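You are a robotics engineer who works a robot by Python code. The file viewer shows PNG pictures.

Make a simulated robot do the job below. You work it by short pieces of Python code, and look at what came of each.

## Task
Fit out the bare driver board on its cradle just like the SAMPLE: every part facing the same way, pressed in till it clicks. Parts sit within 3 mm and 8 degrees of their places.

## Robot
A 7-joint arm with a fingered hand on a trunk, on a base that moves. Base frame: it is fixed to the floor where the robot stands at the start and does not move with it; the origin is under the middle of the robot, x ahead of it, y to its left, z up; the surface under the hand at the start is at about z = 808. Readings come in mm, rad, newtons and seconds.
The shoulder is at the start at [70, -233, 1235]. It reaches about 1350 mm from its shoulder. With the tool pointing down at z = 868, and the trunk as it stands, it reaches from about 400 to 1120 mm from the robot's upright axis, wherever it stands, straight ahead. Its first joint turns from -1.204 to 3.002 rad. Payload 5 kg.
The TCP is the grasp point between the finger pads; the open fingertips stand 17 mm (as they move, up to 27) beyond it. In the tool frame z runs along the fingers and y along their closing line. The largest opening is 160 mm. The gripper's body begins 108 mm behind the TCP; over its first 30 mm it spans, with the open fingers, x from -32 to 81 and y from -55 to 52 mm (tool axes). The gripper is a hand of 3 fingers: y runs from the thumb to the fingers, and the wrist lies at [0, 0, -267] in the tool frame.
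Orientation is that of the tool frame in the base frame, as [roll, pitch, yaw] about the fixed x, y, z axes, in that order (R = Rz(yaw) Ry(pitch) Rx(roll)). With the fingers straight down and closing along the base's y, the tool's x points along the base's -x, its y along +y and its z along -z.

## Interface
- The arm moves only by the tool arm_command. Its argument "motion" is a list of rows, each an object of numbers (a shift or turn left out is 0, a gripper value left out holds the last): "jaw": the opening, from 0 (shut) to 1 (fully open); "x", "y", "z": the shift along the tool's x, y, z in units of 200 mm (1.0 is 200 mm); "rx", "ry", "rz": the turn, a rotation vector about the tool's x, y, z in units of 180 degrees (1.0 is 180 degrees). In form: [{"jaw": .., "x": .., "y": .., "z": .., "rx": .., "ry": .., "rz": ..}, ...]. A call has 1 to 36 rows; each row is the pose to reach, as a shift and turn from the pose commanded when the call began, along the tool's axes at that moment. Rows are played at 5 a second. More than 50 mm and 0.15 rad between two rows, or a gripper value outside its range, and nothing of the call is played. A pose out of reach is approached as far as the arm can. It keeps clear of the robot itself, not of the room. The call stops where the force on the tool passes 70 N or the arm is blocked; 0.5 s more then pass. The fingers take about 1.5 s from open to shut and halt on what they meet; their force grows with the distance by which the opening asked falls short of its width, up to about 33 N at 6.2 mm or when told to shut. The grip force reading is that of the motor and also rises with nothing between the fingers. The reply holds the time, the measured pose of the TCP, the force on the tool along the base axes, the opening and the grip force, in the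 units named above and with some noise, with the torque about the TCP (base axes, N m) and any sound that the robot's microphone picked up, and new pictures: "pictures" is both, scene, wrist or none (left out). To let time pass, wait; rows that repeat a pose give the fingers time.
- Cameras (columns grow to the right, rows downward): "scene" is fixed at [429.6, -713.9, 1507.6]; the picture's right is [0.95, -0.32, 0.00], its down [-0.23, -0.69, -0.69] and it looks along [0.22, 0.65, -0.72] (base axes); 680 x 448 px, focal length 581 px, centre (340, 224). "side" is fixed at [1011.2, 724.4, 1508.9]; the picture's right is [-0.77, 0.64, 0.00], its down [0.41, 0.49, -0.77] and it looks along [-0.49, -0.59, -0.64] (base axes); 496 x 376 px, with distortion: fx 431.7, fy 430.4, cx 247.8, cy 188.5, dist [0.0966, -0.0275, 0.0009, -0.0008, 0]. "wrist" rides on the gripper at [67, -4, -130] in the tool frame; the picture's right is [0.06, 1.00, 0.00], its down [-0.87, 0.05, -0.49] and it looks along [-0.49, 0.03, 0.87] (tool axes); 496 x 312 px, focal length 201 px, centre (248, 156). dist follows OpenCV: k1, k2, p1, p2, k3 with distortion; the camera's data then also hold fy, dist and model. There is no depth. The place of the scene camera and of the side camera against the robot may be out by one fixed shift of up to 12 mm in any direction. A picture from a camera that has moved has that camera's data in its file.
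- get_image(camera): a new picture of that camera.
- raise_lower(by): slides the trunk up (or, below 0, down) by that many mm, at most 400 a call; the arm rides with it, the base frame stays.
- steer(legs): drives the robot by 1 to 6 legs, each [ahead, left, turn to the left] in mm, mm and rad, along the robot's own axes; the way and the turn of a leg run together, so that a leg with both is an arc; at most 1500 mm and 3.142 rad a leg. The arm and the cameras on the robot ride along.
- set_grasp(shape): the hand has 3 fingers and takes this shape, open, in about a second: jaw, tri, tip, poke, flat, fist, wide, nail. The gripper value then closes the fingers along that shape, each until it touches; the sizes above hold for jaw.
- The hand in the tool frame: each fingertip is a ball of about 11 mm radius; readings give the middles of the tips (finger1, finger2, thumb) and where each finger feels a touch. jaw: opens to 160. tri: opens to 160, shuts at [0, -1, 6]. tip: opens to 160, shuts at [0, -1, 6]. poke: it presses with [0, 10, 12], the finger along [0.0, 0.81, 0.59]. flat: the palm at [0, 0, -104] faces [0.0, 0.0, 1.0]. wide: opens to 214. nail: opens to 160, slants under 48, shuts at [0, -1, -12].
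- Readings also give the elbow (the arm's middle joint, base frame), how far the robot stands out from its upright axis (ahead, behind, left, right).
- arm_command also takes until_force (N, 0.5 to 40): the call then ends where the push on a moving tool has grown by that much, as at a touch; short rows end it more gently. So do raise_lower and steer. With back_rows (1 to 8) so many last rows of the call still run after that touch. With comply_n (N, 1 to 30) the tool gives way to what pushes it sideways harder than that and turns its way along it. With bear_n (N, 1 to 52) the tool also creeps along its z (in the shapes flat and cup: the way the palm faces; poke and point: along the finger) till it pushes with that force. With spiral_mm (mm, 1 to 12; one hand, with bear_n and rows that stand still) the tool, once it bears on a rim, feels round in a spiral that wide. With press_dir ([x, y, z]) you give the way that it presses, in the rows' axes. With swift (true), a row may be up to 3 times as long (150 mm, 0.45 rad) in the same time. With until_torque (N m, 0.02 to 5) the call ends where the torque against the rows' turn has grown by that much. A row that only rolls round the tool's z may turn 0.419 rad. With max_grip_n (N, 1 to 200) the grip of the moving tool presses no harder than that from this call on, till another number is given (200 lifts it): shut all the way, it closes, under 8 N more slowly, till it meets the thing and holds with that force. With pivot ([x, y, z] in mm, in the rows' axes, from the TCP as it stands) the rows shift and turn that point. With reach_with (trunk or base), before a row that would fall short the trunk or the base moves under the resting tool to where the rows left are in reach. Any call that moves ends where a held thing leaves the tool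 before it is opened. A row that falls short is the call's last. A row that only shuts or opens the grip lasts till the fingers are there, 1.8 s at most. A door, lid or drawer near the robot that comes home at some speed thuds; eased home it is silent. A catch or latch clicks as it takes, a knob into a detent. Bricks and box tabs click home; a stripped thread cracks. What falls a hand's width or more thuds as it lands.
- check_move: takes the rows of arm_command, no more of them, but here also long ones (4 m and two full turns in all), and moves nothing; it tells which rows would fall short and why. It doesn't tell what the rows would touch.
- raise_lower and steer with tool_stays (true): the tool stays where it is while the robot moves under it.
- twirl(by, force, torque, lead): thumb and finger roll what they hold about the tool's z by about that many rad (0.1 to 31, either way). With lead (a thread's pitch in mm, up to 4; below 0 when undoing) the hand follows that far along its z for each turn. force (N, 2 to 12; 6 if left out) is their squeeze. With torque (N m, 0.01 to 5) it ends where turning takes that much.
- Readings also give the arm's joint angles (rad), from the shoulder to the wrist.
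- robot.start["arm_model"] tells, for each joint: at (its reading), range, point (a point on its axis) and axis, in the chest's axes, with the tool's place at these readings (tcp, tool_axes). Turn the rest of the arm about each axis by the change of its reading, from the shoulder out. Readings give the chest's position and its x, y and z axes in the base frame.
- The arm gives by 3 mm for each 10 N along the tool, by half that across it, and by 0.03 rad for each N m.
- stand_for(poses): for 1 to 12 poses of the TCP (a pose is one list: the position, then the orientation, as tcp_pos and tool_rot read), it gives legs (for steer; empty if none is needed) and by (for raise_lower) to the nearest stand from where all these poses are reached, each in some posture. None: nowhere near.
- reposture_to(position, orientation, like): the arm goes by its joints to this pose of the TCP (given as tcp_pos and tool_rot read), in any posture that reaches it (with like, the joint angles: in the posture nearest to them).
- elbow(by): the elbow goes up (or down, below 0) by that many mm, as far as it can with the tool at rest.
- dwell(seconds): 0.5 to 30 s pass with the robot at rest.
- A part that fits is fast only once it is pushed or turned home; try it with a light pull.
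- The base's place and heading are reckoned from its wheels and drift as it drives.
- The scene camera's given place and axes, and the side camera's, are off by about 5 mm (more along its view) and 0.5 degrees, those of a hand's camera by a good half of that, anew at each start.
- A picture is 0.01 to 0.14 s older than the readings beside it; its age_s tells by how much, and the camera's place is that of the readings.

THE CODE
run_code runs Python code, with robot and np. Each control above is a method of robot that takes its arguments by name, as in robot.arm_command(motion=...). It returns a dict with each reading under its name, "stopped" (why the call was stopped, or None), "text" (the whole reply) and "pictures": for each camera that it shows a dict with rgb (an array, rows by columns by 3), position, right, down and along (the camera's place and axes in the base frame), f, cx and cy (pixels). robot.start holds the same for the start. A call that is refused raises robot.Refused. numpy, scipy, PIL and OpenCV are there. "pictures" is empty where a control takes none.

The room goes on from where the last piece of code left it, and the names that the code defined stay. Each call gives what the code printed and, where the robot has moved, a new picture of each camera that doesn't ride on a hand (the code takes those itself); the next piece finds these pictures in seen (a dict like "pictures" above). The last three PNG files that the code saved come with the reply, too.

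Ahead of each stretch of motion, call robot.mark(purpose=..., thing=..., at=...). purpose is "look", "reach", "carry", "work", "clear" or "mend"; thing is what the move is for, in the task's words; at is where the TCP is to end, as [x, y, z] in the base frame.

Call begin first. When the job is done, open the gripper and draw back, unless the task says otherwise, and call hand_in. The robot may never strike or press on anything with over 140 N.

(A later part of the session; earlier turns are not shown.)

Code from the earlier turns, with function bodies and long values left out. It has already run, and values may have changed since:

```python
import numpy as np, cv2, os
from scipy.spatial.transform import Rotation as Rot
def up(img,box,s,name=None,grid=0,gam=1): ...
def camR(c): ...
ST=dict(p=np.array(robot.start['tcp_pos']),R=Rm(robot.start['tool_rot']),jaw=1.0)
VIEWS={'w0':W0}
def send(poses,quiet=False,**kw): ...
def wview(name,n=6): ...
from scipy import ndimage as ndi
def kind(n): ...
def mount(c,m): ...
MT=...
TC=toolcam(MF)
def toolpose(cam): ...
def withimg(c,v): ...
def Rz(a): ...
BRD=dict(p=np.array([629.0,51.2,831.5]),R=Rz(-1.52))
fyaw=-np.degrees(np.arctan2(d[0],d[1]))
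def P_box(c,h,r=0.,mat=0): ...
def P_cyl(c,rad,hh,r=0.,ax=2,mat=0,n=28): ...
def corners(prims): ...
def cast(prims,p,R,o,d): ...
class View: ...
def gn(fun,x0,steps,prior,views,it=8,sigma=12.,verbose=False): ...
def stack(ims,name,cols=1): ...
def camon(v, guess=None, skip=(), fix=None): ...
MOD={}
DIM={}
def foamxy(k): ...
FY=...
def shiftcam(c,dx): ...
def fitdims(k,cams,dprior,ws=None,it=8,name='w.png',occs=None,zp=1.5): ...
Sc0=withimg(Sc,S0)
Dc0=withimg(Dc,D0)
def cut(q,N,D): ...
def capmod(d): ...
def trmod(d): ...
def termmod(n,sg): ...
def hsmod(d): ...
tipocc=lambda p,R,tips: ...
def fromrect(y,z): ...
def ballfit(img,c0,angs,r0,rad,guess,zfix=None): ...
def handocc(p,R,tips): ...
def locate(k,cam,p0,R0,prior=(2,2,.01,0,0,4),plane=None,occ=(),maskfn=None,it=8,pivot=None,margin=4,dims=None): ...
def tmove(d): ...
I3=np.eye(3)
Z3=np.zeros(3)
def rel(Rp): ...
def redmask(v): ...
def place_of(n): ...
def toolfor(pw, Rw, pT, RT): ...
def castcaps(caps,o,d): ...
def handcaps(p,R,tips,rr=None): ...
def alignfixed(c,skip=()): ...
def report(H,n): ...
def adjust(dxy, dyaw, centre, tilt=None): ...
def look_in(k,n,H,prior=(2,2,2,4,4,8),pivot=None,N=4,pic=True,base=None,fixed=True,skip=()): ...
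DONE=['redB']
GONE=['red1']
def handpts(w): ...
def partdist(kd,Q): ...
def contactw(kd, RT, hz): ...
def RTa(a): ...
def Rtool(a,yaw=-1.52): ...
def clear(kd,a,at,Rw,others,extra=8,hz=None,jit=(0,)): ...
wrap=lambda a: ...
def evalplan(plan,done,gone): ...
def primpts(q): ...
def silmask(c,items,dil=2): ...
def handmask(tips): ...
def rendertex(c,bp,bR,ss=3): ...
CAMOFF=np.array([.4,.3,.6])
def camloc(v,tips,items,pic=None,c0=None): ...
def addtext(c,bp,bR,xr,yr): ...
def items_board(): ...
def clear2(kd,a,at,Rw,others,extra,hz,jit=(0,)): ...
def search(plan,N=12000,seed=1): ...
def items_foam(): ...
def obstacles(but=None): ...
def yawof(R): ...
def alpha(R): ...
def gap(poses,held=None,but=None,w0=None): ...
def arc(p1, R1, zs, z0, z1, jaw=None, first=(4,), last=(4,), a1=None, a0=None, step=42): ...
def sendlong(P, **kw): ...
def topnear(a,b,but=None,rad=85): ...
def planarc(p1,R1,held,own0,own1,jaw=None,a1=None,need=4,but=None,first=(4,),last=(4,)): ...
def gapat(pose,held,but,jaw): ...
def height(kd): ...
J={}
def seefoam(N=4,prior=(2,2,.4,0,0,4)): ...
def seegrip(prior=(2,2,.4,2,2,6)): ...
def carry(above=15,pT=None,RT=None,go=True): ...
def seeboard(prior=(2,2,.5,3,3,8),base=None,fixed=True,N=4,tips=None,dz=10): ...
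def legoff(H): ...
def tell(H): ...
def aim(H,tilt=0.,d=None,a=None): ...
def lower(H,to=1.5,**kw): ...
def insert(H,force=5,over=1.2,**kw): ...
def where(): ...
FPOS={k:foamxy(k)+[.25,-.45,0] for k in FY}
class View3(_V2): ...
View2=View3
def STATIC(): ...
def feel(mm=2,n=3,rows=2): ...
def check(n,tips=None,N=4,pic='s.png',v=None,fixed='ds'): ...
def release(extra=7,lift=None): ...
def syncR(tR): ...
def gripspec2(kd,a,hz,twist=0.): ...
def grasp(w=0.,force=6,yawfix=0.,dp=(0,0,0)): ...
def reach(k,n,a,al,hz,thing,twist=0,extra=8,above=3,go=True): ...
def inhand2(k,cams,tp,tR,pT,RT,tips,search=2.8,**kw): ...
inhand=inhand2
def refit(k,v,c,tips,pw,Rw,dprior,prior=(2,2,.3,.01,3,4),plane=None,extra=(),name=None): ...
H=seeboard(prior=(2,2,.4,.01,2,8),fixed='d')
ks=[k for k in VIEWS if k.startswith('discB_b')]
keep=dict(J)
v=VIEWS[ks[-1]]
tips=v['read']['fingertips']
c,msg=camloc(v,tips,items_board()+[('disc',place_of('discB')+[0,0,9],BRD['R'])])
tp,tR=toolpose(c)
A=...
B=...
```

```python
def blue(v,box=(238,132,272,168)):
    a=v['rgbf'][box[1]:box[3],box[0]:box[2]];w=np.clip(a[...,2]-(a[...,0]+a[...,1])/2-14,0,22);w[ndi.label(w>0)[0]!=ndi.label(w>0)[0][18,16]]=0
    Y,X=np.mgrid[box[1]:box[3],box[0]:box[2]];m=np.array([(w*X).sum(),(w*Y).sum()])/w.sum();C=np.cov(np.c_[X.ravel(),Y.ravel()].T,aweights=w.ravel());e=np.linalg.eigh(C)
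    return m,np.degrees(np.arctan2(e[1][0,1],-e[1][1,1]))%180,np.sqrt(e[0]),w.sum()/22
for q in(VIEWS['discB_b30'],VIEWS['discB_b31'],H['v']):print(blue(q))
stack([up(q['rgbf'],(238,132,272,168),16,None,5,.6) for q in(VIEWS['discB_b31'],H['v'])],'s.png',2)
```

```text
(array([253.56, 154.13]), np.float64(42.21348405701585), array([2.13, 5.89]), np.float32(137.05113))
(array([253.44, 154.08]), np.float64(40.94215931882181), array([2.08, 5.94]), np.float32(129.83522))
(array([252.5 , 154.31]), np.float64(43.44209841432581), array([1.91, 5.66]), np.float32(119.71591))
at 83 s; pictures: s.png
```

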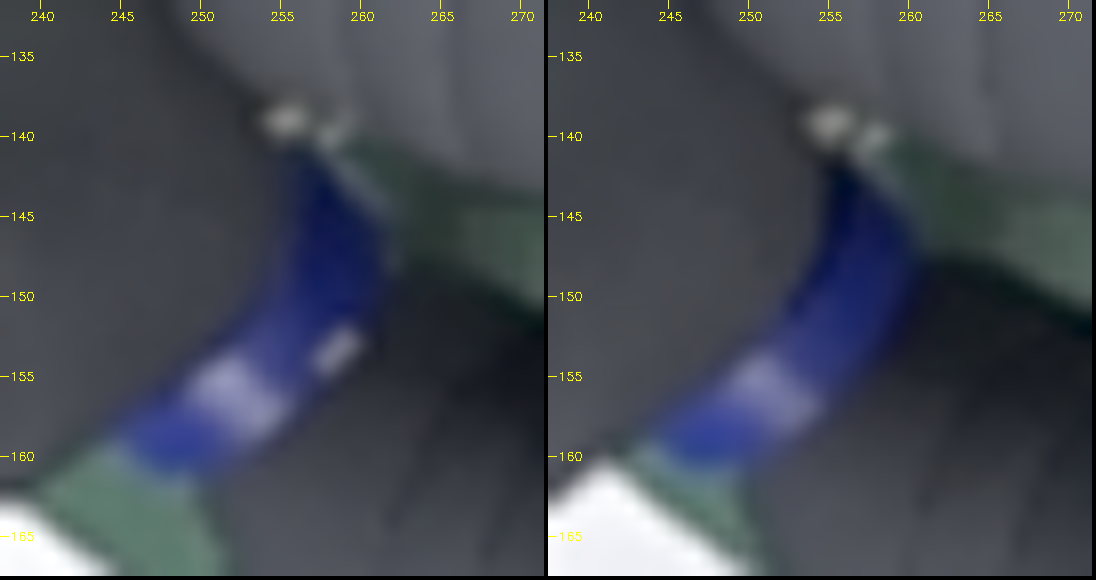

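```python
def setH(H,p,R):
    H=dict(H);H['p']=np.array(p,float);H['R']=R;H['pw']=H['tp']+H['tR']@H['p'];H['Rw']=H['tR']@R;J['H']=H;print(legoff(H));return H
def insert(H,force=4,over=.8,**kw):
    p,R,h=aim(H,**kw);robot.mark(purpose='work',thing=J['thing'],at=[float(x) for x in p-[0,0,h+6.5]])
    zs=([max(h-2.5,0)*.6] if h>3 else [])+[max(h-2.,0),max(h-.6,.3)];zs+=list(np.linspace(zs[-1],h+6.5+over,7)[1:])
    J['r']=r=send([(p-[0,0,z],R,None) for z in zs],until_force=force);print(r['fingertips']);return r
H=setH(H,[-8.,-.65,18.4],RTa(0)@Rz(-40.5))
r=insert(H);tp=where()
```

```text
(array([ 1.34, -0.5 ,  4.48]), array([-0.11, -0.2 , -1.93]))
t 84.8 tcp [593.5, 155.0, 850.2] err [1.17 1.05 1.07] rot err deg [ 0.47 -0.01 -0.32] F [1.1, 0.2, 3.8] T [-0.01, 0.05, 0.02] w 0.0 ff 6.1 stop None
   | touch: [-, [-10.0, 3.9, 5.5], [-4.7, -2.6, 3.9]]
   | joints allow a turn about the tool's z of: [3.491, -2.793]
   | heard: snap
[[15.2, 4.6, 5.0], [-15.4, 9.1, 6.3], [-0.4, -8.8, 4.3]]
tool [592.42 153.69 850.33] part seat over board [ 0.01 -0.17  0.45]
at 85 s; pictures: scene, side
```

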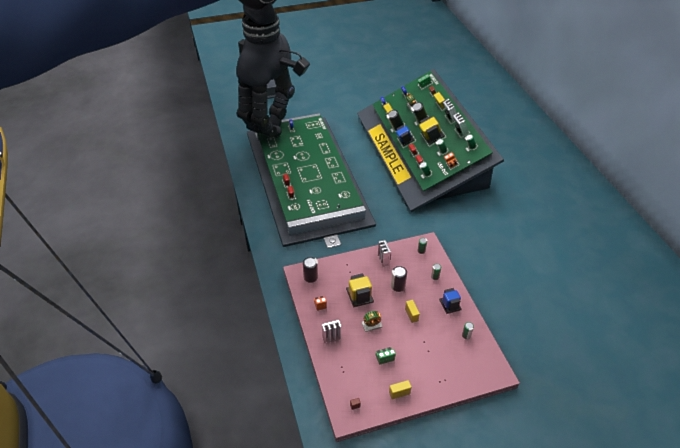

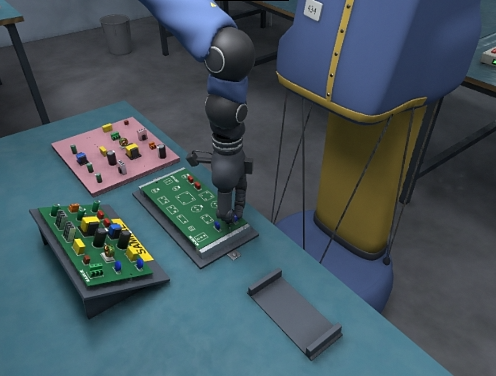

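```python
release();G=check('discA',pic='d.png',fixed='d')
def foamcam(name):
    v=VIEWS[name];return shiftcam(mount(v,MT),CAMOFF)
def fitdims2(k,names,dprior,fixedc=(),it=9,zp=.3,pic='w.png',op=1.2):
    kd=kind(k);d0=np.array(DIM[kd],float);nd=len(d0);p0=FPOS[k];R0=Rz(fyaw+FY[k]);keep=dict(J);J['k']=k;V=[]
    for c in[foamcam(n) for n in names]+list(fixedc):
        v=View2(c,p0+corners(MOD[kd](d0))@R0.T,margin=5 if c['f']<300 else 3)
        v.setcaps(handcaps(*toolpose(c),c['read']['fingertips']) if c['f']<300 and c.get('read') else handcaps(np.array([0,0,3000.]),I3,[[15,20,6],[-15,20,6],[0,-20,5]]));V.append(v)
    J.clear();J.update(keep);nv=len(V)
    def fun(x):
        pr=MOD[kd](x[4:4+nd]);R=Rz(x[3])@R0
        return np.concatenate([v.resid(pr,p0+x[:3]+camR(v.cam)[:,:2]@x[4+nd+2*i:6+nd+2*i],R) for i,v in enumerate(V)])
    x,sd,e=gn(fun,np.r_[0,0,0,0,d0,np.zeros(2*nv)],np.r_[.2,.2,.2,1.5,[.25]*nd,[.2]*2*nv],np.r_[1,1,zp,2,dprior,[op]*2*nv],V,it=it)
    print(k,'d',x[:3],'yaw',x[3].round(1),'dims',x[4:4+nd],'sd',sd[4:4+nd],'off',x[4+nd:],'e',round(e,1))
    if pic:stack([v.pic(S=max(3,int(260/max(v.h,v.wd)))) for v in V],pic,2)
    return list(x[4:4+nd])
d=fitdims2('fuse',['red2_f','disc1_f','disc1_g'],[1,1,2,.5],[Sc0,Dc0])
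d2=fitdims2('ybox1',['red2_f','disc1_f','disc2_f'],[1,1,2,.5],[Sc0],pic='s.png')
```

```text
t 87.0 tcp [593.0, 154.4, 876.1] err [0.58 0.71 2.02] rot err deg [ 0.47 -0.01 -0.32] F [-0.2, 0.1, -0.5] T [0.01, 0.0, -0.01] w 10.2 ff 0.1 stop None
   | joints allow a turn about the tool's z of: [3.491, -2.793]
shift [0.4  0.77 1.06] turn [-0.07 -0.06  0.08] sd [0.03 0.03 0.11] n 12112 ncc 0.87
SEAT discA [ 0.06 -0.65  0.23] [-3.12 -0.77  3.13] e 2.9
fuse d [0.12 0.66 0.2 ] yaw -0.5 dims [ 7.64 11.56 12.86  1.2 ] sd [0.07 0.09 0.13 0.09] off [-0.54 -0.26  0.48 -0.69 -1.15  0.79 -0.37 -1.3  -0.21 -0.84] e 1.8
ybox1 d [0.26 0.41 0.61] yaw 0.3 dims [10.97 25.75 17.14  1.18] sd [0.05 0.06 0.16 0.06] off [ 0.44  0.29  0.53 -0.26  1.25  0.4  -0.82 -1.83] e 2.2
at 87 s; pictures: scene, side, d.png, w.png, s.png
```

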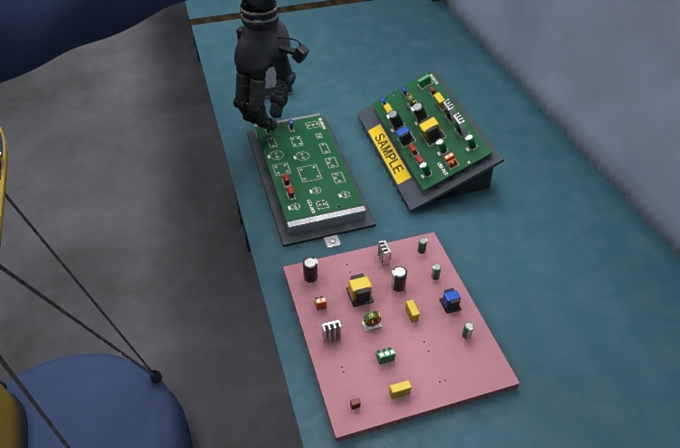

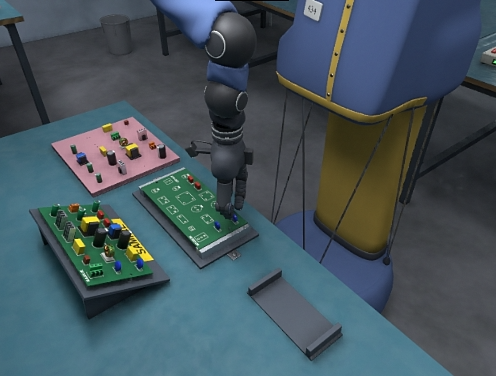

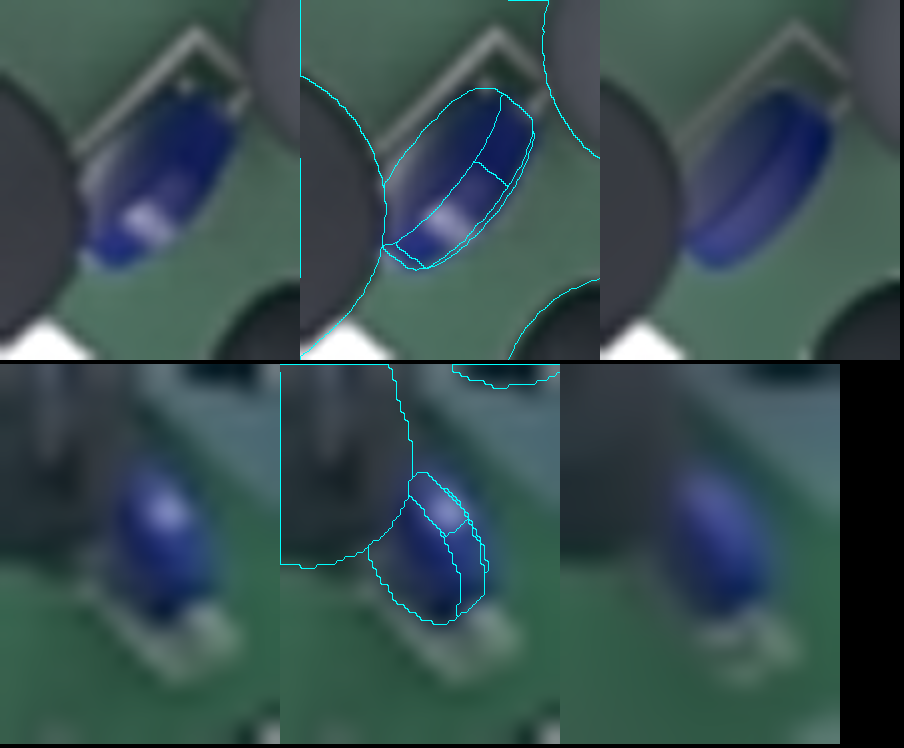

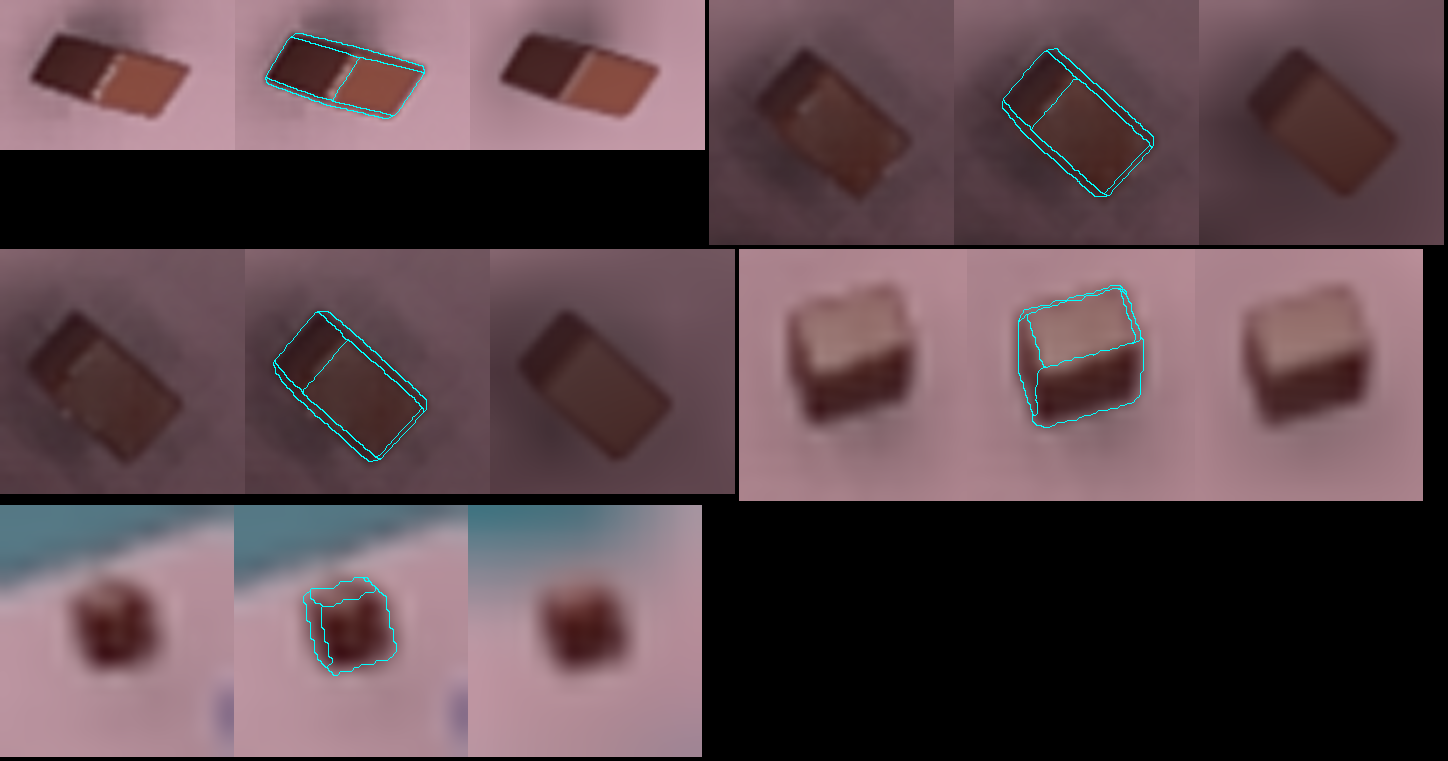

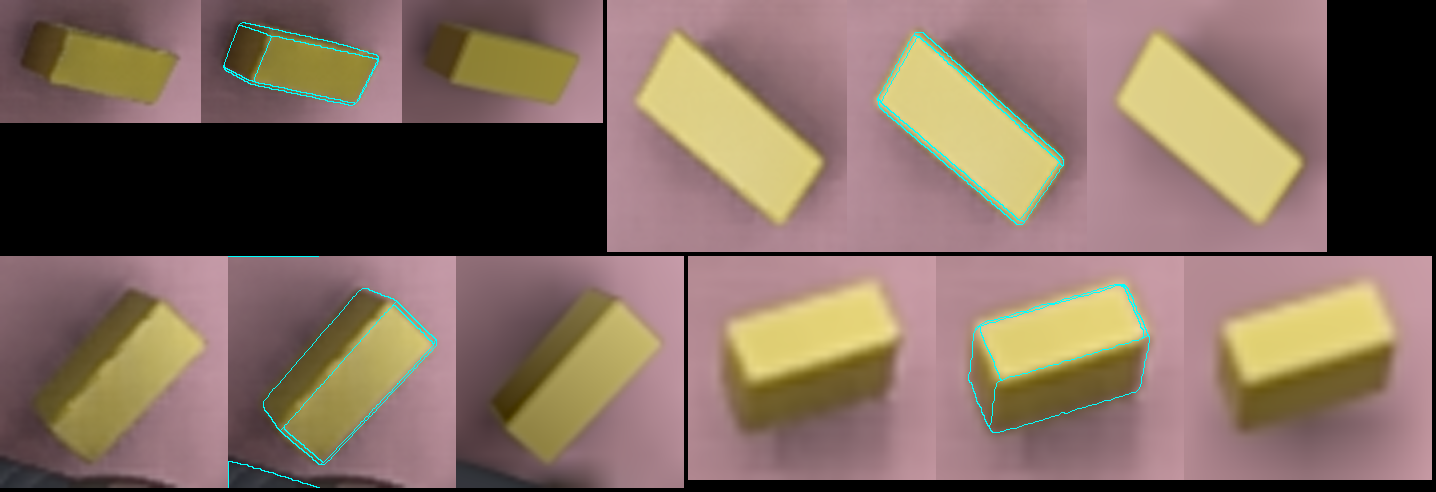

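```python
DIM['fuse']=[7.6,11.5,12.9,1.1];DIM['ybox']=[10.9,25.7,18.,1.15]
for k in FY:FPOS[k]=foamxy(k)+[.25,-.45,0]
H=reach('fuse','fuse',0,90,18.2,'brown fuse',twist=-32,extra=7,above=3.3)
```

```text
grip [-7.7  -0.05 18.2 ] w 3.6 tcp [ 555.33 -404.19  832.2 ] alpha 58
path rows 20 top 878 gap (13.0, 'discA', 0)
t 91.3 tcp [553.9, -401.5, 834.5] err [-1.43  2.69 -1.  ] rot err deg [ 0.24 -0.08 -0.11] F [0.7, 0.0, -0.2] T [-0.03, -0.01, 0.03] w 10.6 ff 0.0 stop None
   | joints allow a turn about the tool's z of: [2.443, -3.491]
foam: part in tool [-6.17 -1.27 19.13] want [-7.7  -0.05 18.2 ] yaw off [-0.03 -0.23  1.34] e 1.7 tips [ 15.06  14.99 -15.47  15.43   0.09 -17.7 ] world [1.37 1.31 0.12]
at 91 s; pictures: scene, side, s.png, w.png
```

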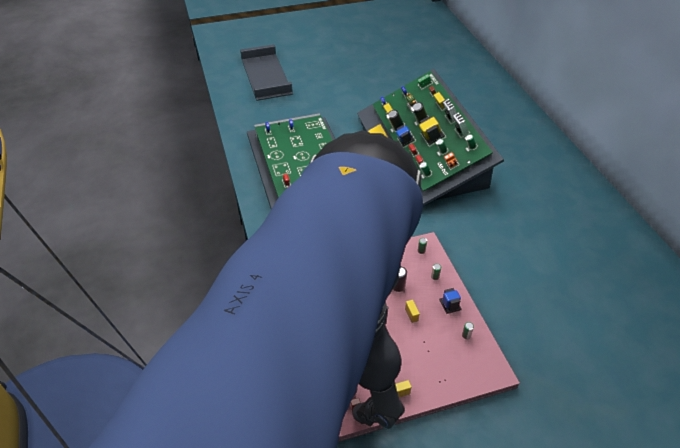

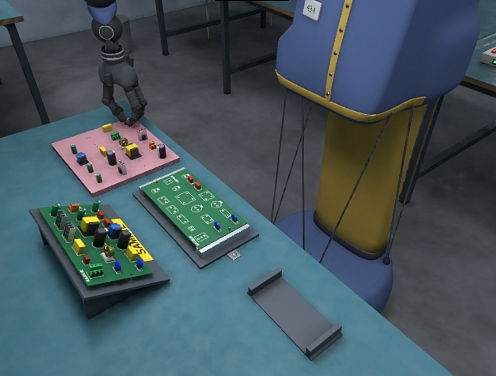

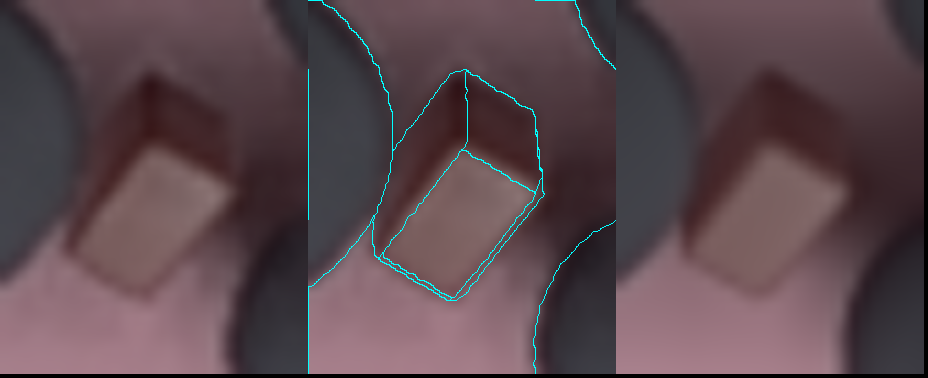

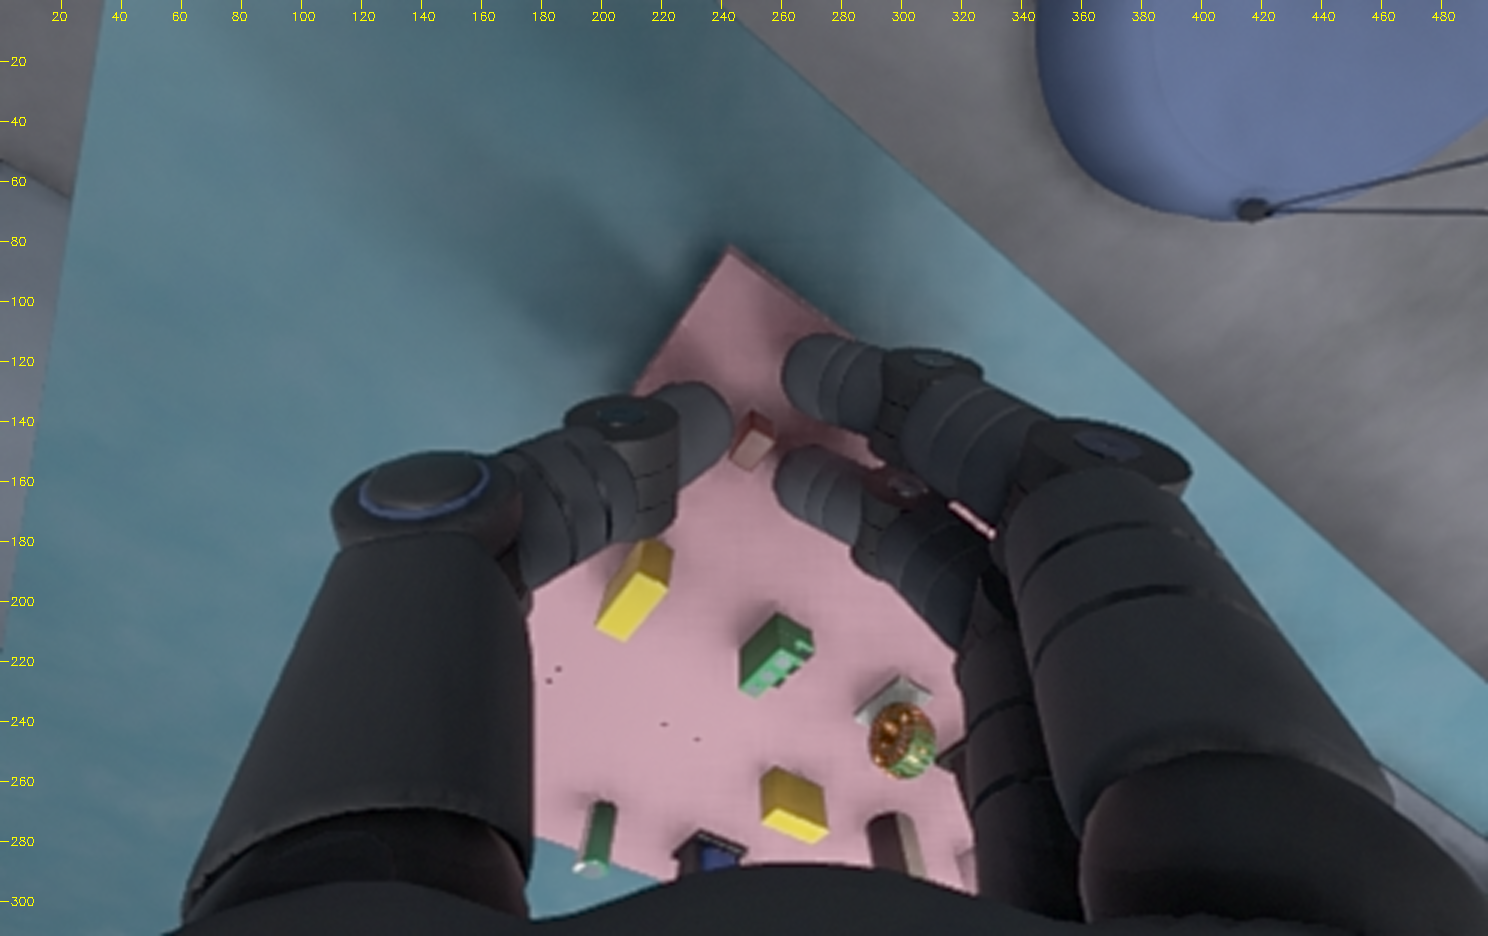

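```python
d=H['p']-J['g']['pT'];p=tmove([d[0],d[1]+.3,0])
r=send([(p,ST['R'],None)]+[(p-[0,0,z],ST['R'],None) for z in(.7,1.4,2.0)],until_force=2);J['r']=r
H=seefoam()
```

```text
t 92.8 tcp [553.8, -405.1, 833.4] err [-2.74 -2.41  2.16] rot err deg [ 0.2  -0.23 -0.11] F [0.9, -0.4, 0.9] T [-0.01, 0.01, -0.02] w 10.6 ff 0.0 stop stopped in row 4: the force on the tool changed by as much as was asked; the commanded pose now lies on the row's line, as far along as the tool got
   | touch: [-, -, [1.2, -19.3, 19.6]]
   | joints allow a turn about the tool's z of: [2.443, -3.491]
   | stopped in row 4: the force on the tool changed by as much as was asked; the commanded pose now lies on the row's line, as far along as the tool got
foam: part in tool [-8.41  0.47 18.08] want [-7.7  -0.05 18.2 ] yaw off [-0.   -0.23  1.06] e 1.8 tips [ 15.15  15.03 -14.4   15.41   0.07 -17.54] world [0.38 0.45 0.06]
at 93 s; pictures: scene, side, s.png, w.png
```

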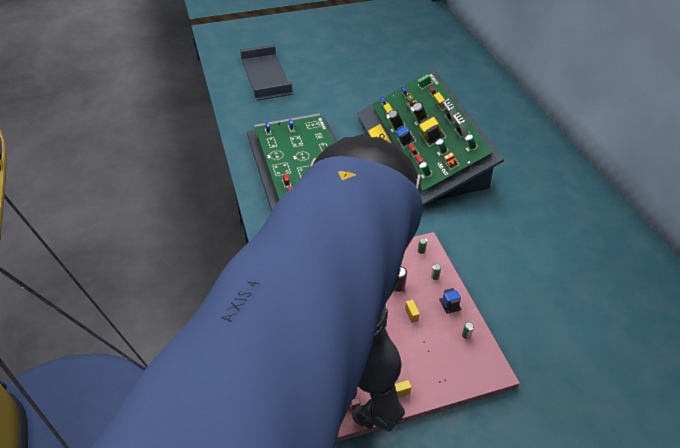

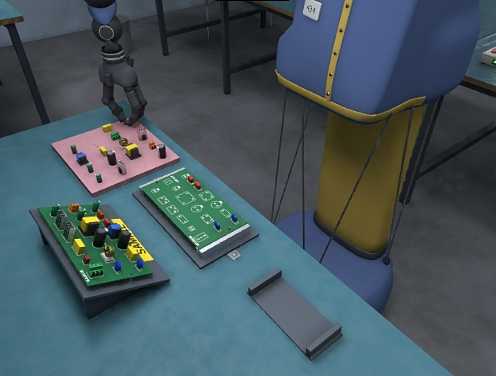

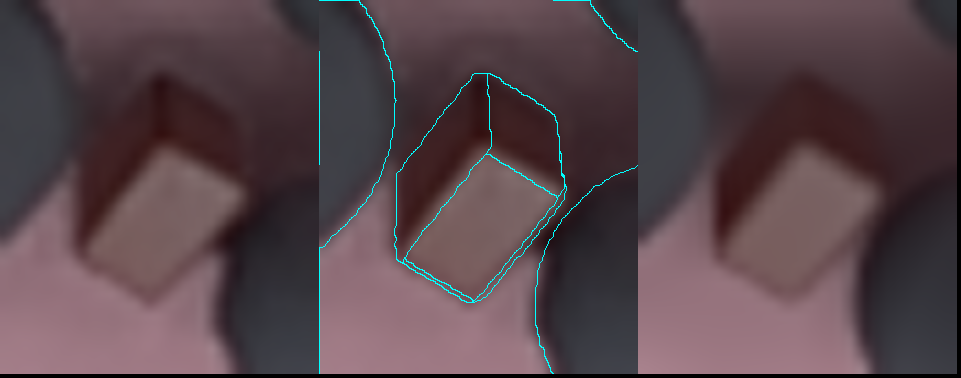

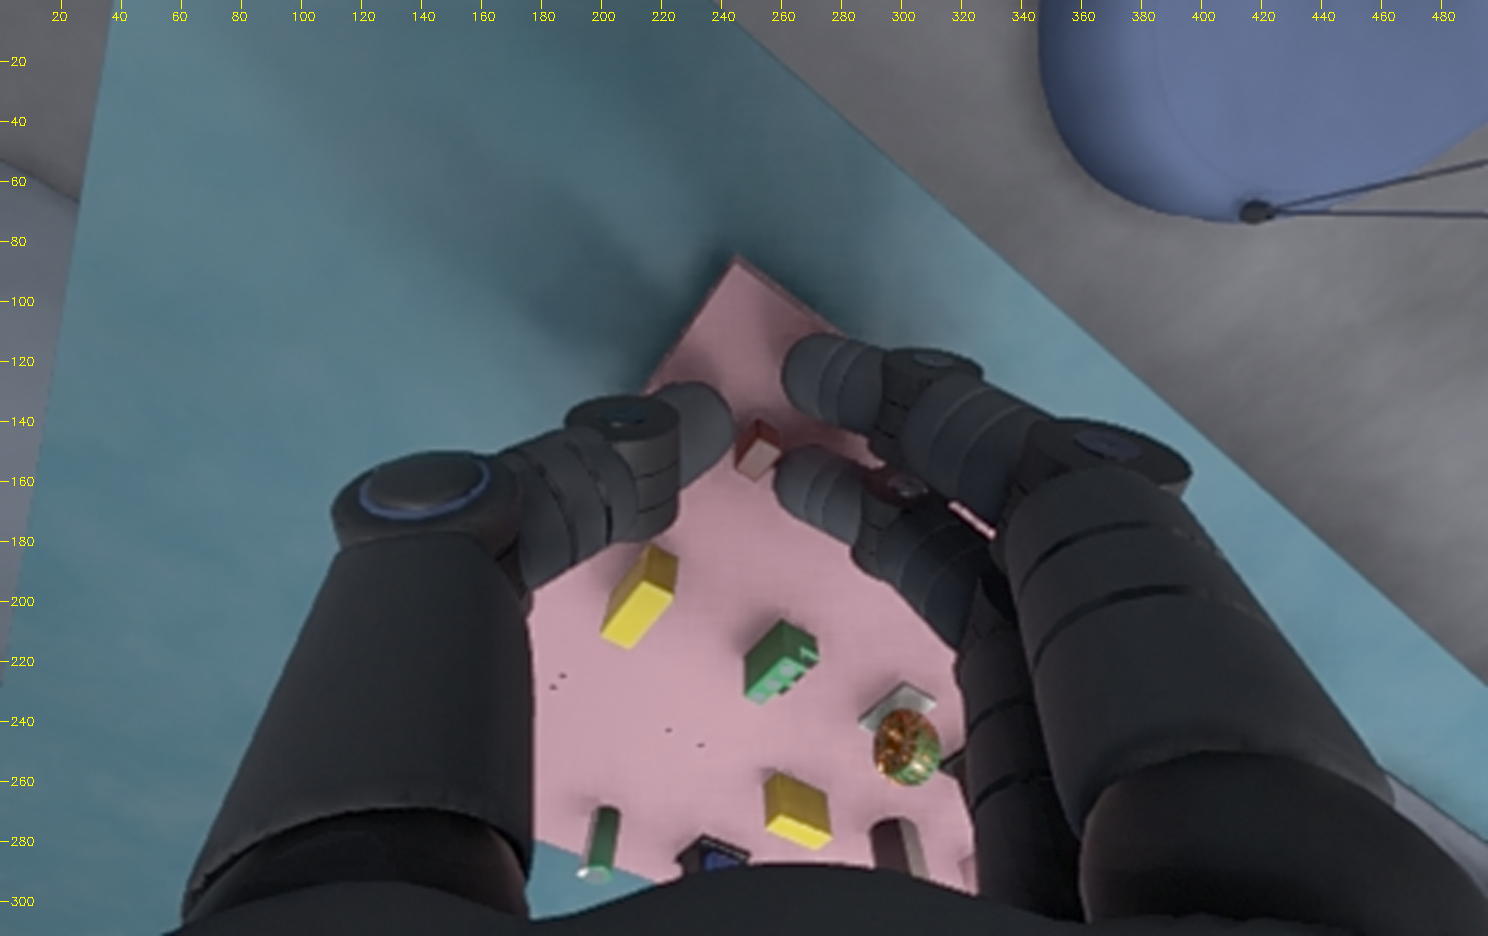

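```python
p=ST['p'].copy();J['r']=r=send([(p,ST['R'],0.),(p,ST['R'],0.)],max_grip_n=6);print(r['fingertips']);J['vg']=wview('fuse_g',3)
H=seegrip();up(J['vg']['rgbf'],(205,100,305,185),8,'w.png',10,.6)
```

```text
t 94.1 tcp [553.7, -405.0, 833.1] err [-1.66 -0.38  0.98] rot err deg [ 0.3  -0.18 -0.11] F [0.7, 0.5, -0.4] T [0.02, 0.03, 0.0] w 0.8 ff 6.3 stop None
   | mean force: [0.08, -0.06, 1.05]
   | touch: [-, [-9.7, 5.4, 7.9], [-6.0, -3.6, 4.8]]
   | joints allow a turn about the tool's z of: [2.443, -3.491]
[[15.5, 6.9, 4.0], [-15.0, 11.1, 5.4], [0.3, -11.0, 3.8]]
gripped: in tool [-8.16  0.17 17.89] turn [-1.29  0.38 -5.24] e 2.1 tips [ 15.45   7.09 -14.66  11.12   0.98 -11.39]
at 94 s; pictures: scene, side, d.png, w.png
```

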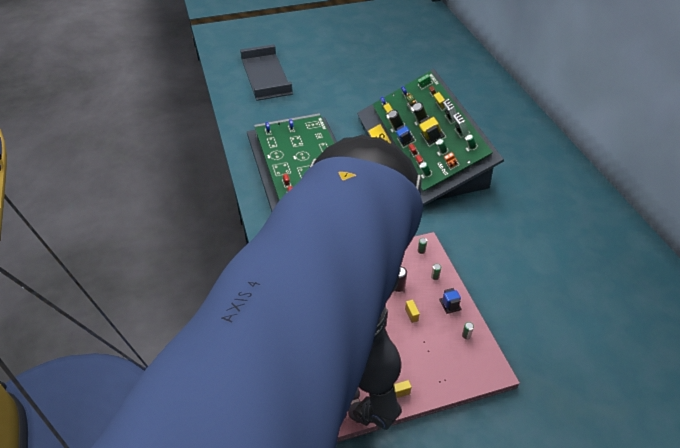

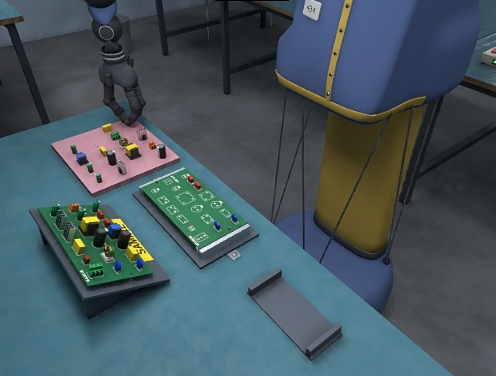

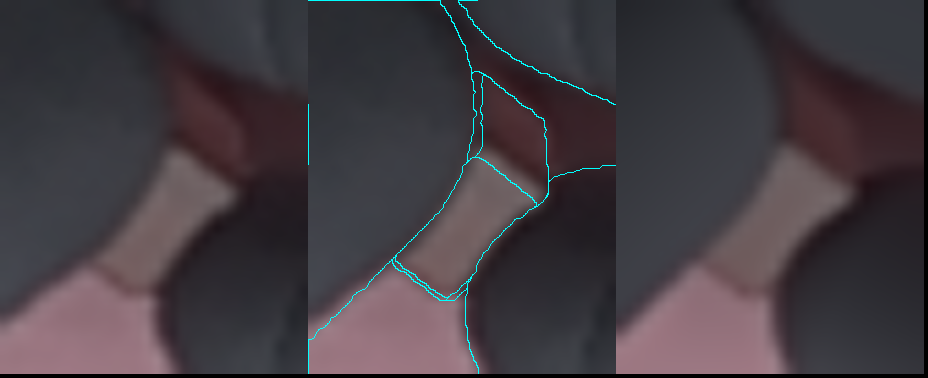

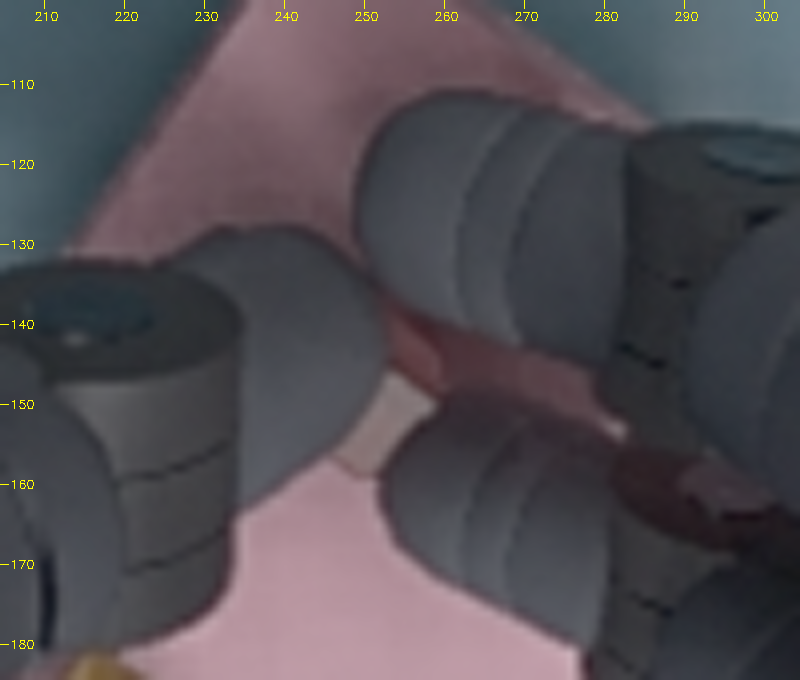

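```python
robot.mark(purpose='carry',thing='brown fuse',at=[680,112,850])
p=ST['p'].copy();J['r']=r=send([(p+[0,0,z],ST['R'],None) for z in(2.5,7,14)]);print(r['fingertips']);J['vg']=wview('fuse_l',4)
g=J['g'];H=inhand('fuse',[withimg(TC,J['vg'])],Z3,I3,np.array([-8.2,.2,18]),g['RT']@Rz(-5),r['fingertips'],prior=(2,2,.6,6,6,6),pivot=(0,0,12),search=1.4);print(H['p'],np.degrees(Rot.from_matrix(g['RT'].T@H['R']).as_rotvec()),H['sd'],H['e'])
stack([H['V'][0].pic()],'d.png');up(J['vg']['rgbf'],(205,100,305,185),8,'w.png',10,.6)
```

```text
t 95.2 tcp [553.7, -406.0, 846.4] err [-1.66 -1.38  0.28] rot err deg [ 0.38 -0.2  -0.11] F [-0.3, -0.6, -0.3] T [0.01, -0.01, -0.04] w 0.5 ff 5.9 stop None
   | touch: [-, [-9.8, 4.1, 6.2], [-6.3, -2.5, 5.3]]
   | joints allow a turn about the tool's z of: [2.443, -3.491]
[[15.5, 6.9, 4.0], [-15.0, 11.1, 5.4], [0.1, -9.8, 2.9]]
[-7.51 -0.46 17.48] [-0.18 -4.51 -7.29] [0.2  0.19 0.17 1.63 1.98 1.88] 2.302691681117105
at 95 s; pictures: scene, side, d.png, w.png
```

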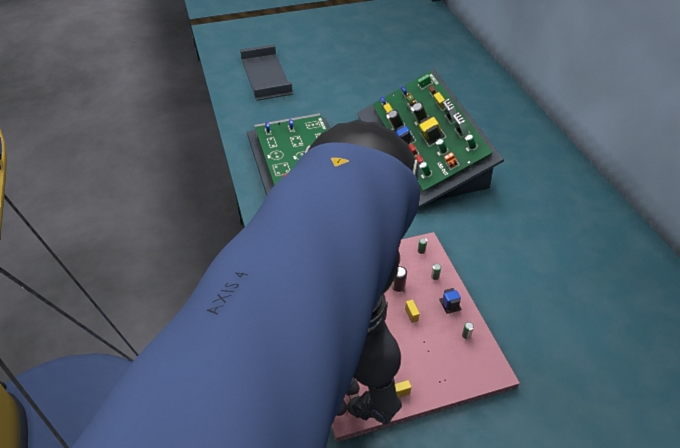

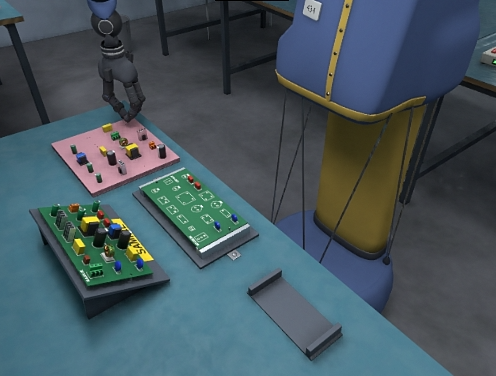

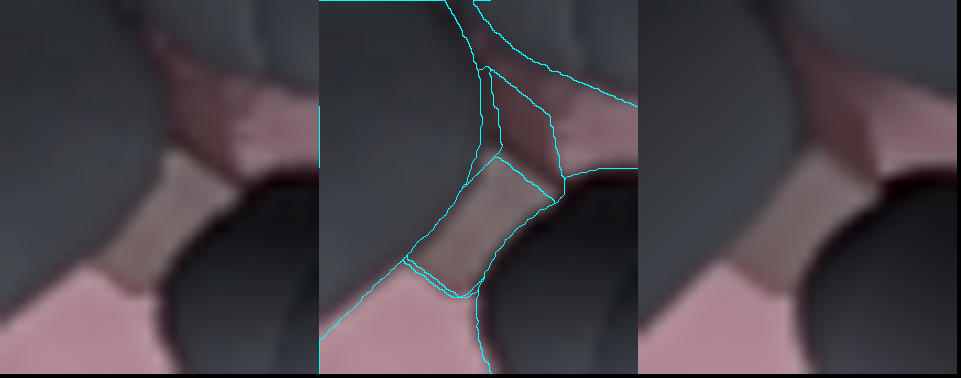

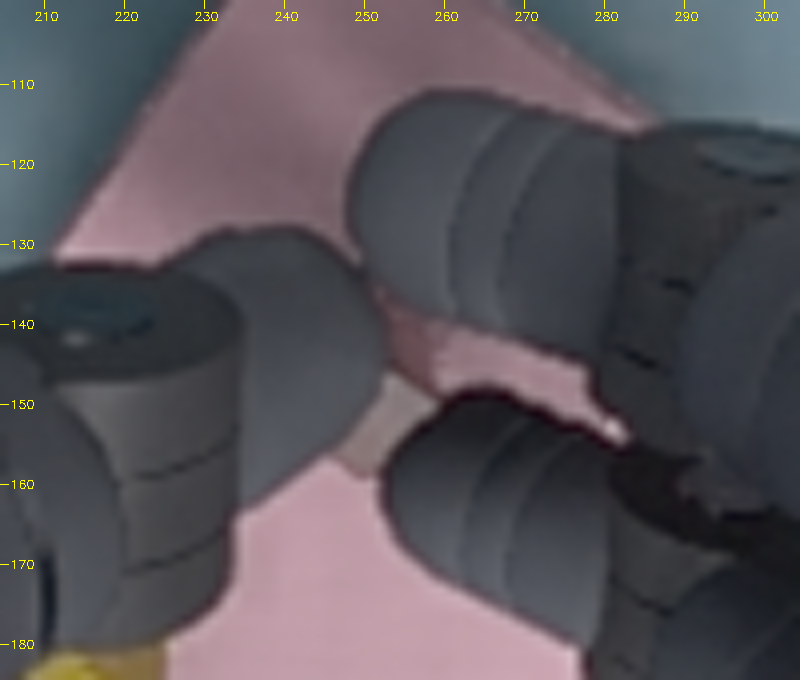

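```python
def rv(*a):return Rot.from_rotvec(np.radians(a)).as_matrix()
def carry(above=11,pT=None,RT=None,go=True,lifted=False):
    g=J['g'];n=J['n'];pT=g['pT'] if pT is None else np.array(pT,float);RT=g['RT'] if RT is None else RT
    tp,tR=toolfor(place_of(n)+[0,0,above],BRD['R'],pT,RT)
    if J['k'] not in GONE:GONE.append(J['k'])
    a1=J['ap']+wrap(alpha(tR)-J['ap']);a0=J['al']+wrap(alpha(ST['R'])-J['al']);ST['a0']=a0
    P=planarc(tp,tR,dict(kd=J['kd'],pT=pT,RT=RT),ST['p'][2]+(0 if lifted else 14),tp[2]+5,None,first=() if lifted else (2.5,7),last=(3,),a1=a1)
    if not go:return P
    robot.mark(purpose='carry',thing=J['thing'],at=[float(x) for x in tp-[0,0,above]]);J['r']=r=sendlong(P);print(r['fingertips'])
    J['base']=dict(p=pT,R=RT)
carry(above=10,pT=[-7.6,-.4,17.9],RT=g['RT']@rv(0,-4,-6.5),lifted=True)
H=seeboard(prior=(2,2,.5,4,4,6),fixed='ds')
```

```text
path rows 18 top 884 gap (13.1, 'f_hs1', 4)
t 99.3 tcp [677.2, 110.3, 863.2] err [-3.08 -1.58  4.13] rot err deg [ 0.39 -0.06 -0.18] F [-0.2, 0.3, -0.4] T [0.01, -0.01, 0.0] w 1.1 ff 6.1 stop None
   | touch: [-, [-10.6, 3.8, 6.4], [-5.8, -2.1, 4.8]]
   | joints allow a turn about the tool's z of: [3.665, -2.618]
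[[15.2, 6.2, 4.5], [-15.6, 10.0, 6.2], [0.1, -9.8, 2.9]]
cam shift [1.45 0.74 0.52] turn [-0.19  0.21  0.11] sd [0.03 0.02 0.07] n 12669 ncc 0.93 | tool [678.87 109.14 861.77] cmd err [-1.41 -2.75  2.69]
part in tool [-7.75 -1.51 18.2 ] [ 1.18 -5.72 -5.64] sd [0.4  0.17 0.24 1.25 2.63 2.83] e 2.5 
  LEGS off [-0.41 -1.81  5.85] turn [ 1.32 -1.6   0.74]
at 99 s; pictures: scene, side, s.png
```

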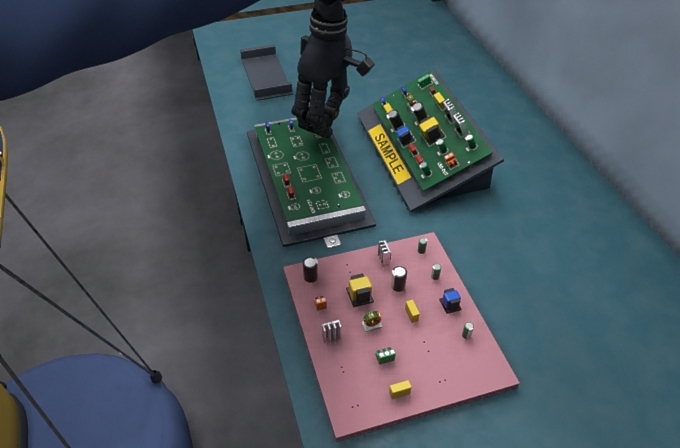

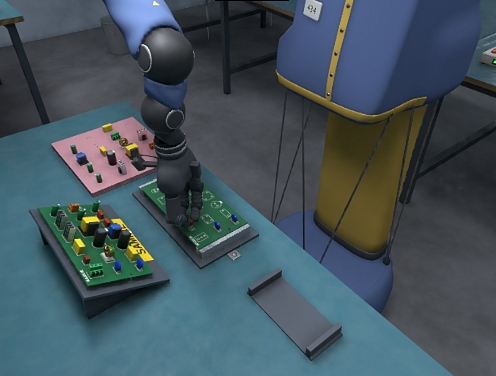

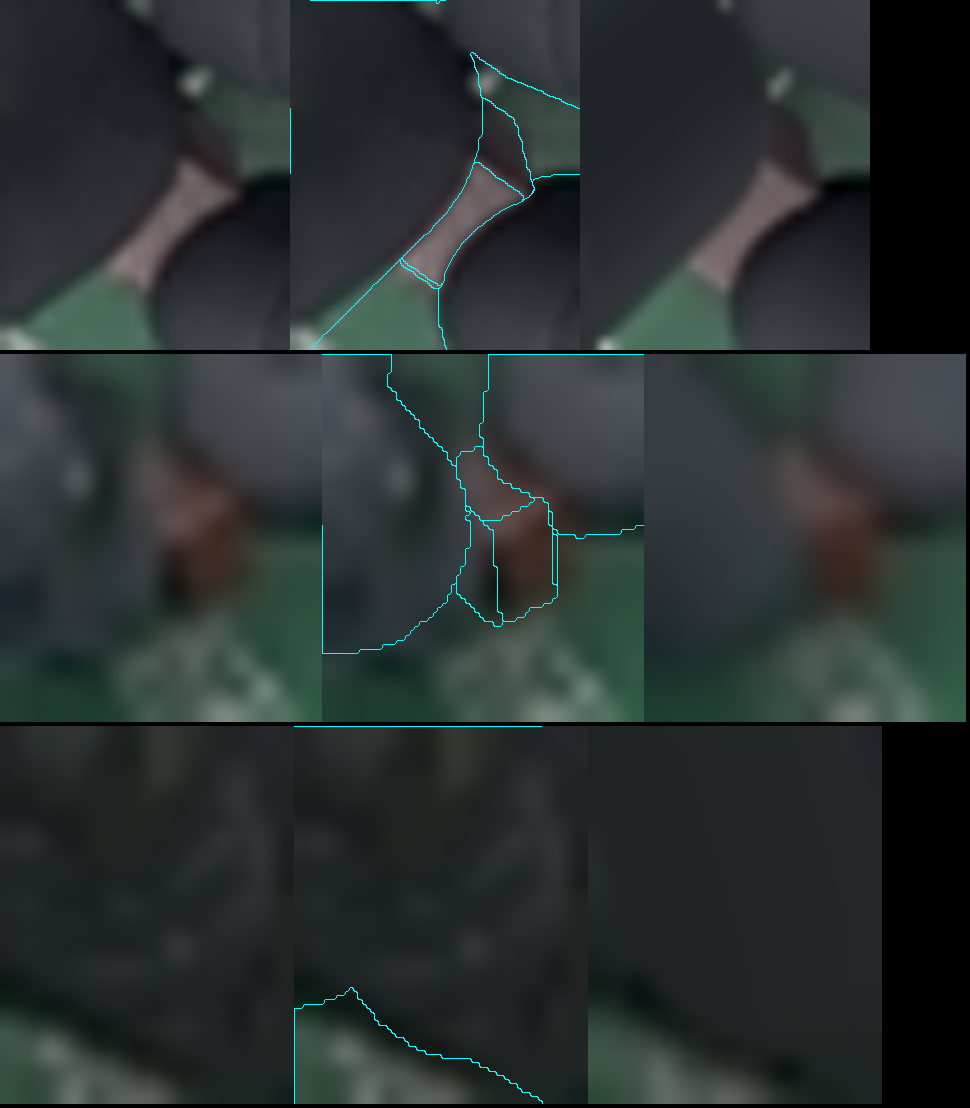

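```python
r=insert(H,force=3.5,over=.8);tp=where()
```

```text
t 101.0 tcp [679.8, 113.2, 856.8] err [0.56 2.32 8.19] rot err deg [ 0.3  -0.41  0.16] F [0.1, 0.1, 0.4] T [-0.01, 0.01, 0.0] w 1.8 ff 5.5 stop stopped in row 6: the force on the tool changed by as much as was asked; the commanded pose now lies on the row's line, as far along as the tool got
   | touch: [-, [-10.6, 3.7, 5.1], [-5.8, -3.0, 2.8]]
   | joints allow a turn about the tool's z of: [3.665, -2.618]
   | stopped in row 6: the force on the tool changed by as much as was asked; the commanded pose now lies on the row's line, as far along as the tool got
[[15.2, 6.2, 4.5], [-14.6, 10.5, 5.2], [0.1, -9.8, 2.9]]
tool [679.96 112.02 854.62] part seat over board [0.6  0.98 5.17]
at 101 s; pictures: scene, side
```

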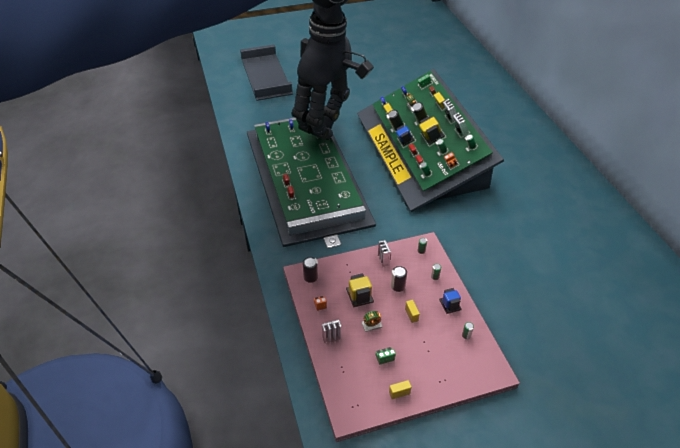

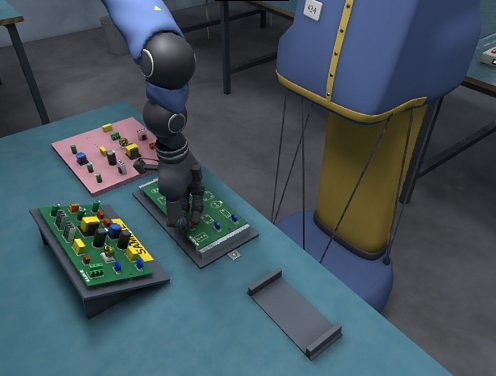

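```python
H=seeboard(prior=(2,2,.6,5,5,6),base=dict(p=H['p']-[0,0,1.3],R=H['R']),fixed='d')
```

```text
cam shift [ 1.22 -0.01 -0.79] turn [-0.09  0.09 -0.02] sd [0.03 0.02 0.07] n 12407 ncc 0.92 | tool [679.96 112.01 854.62] cmd err [ 0. -0. -0.]
part in tool [-8.49 -1.71 16.59] [ 2.06 -9.81 -1.22] sd [0.23 0.16 0.3  1.89 2.39 1.59] e 2.2 
  LEGS off [1.06 1.99 0.33] turn [ 2.51 -5.99  4.57]
at 101 s; pictures: s.png
```

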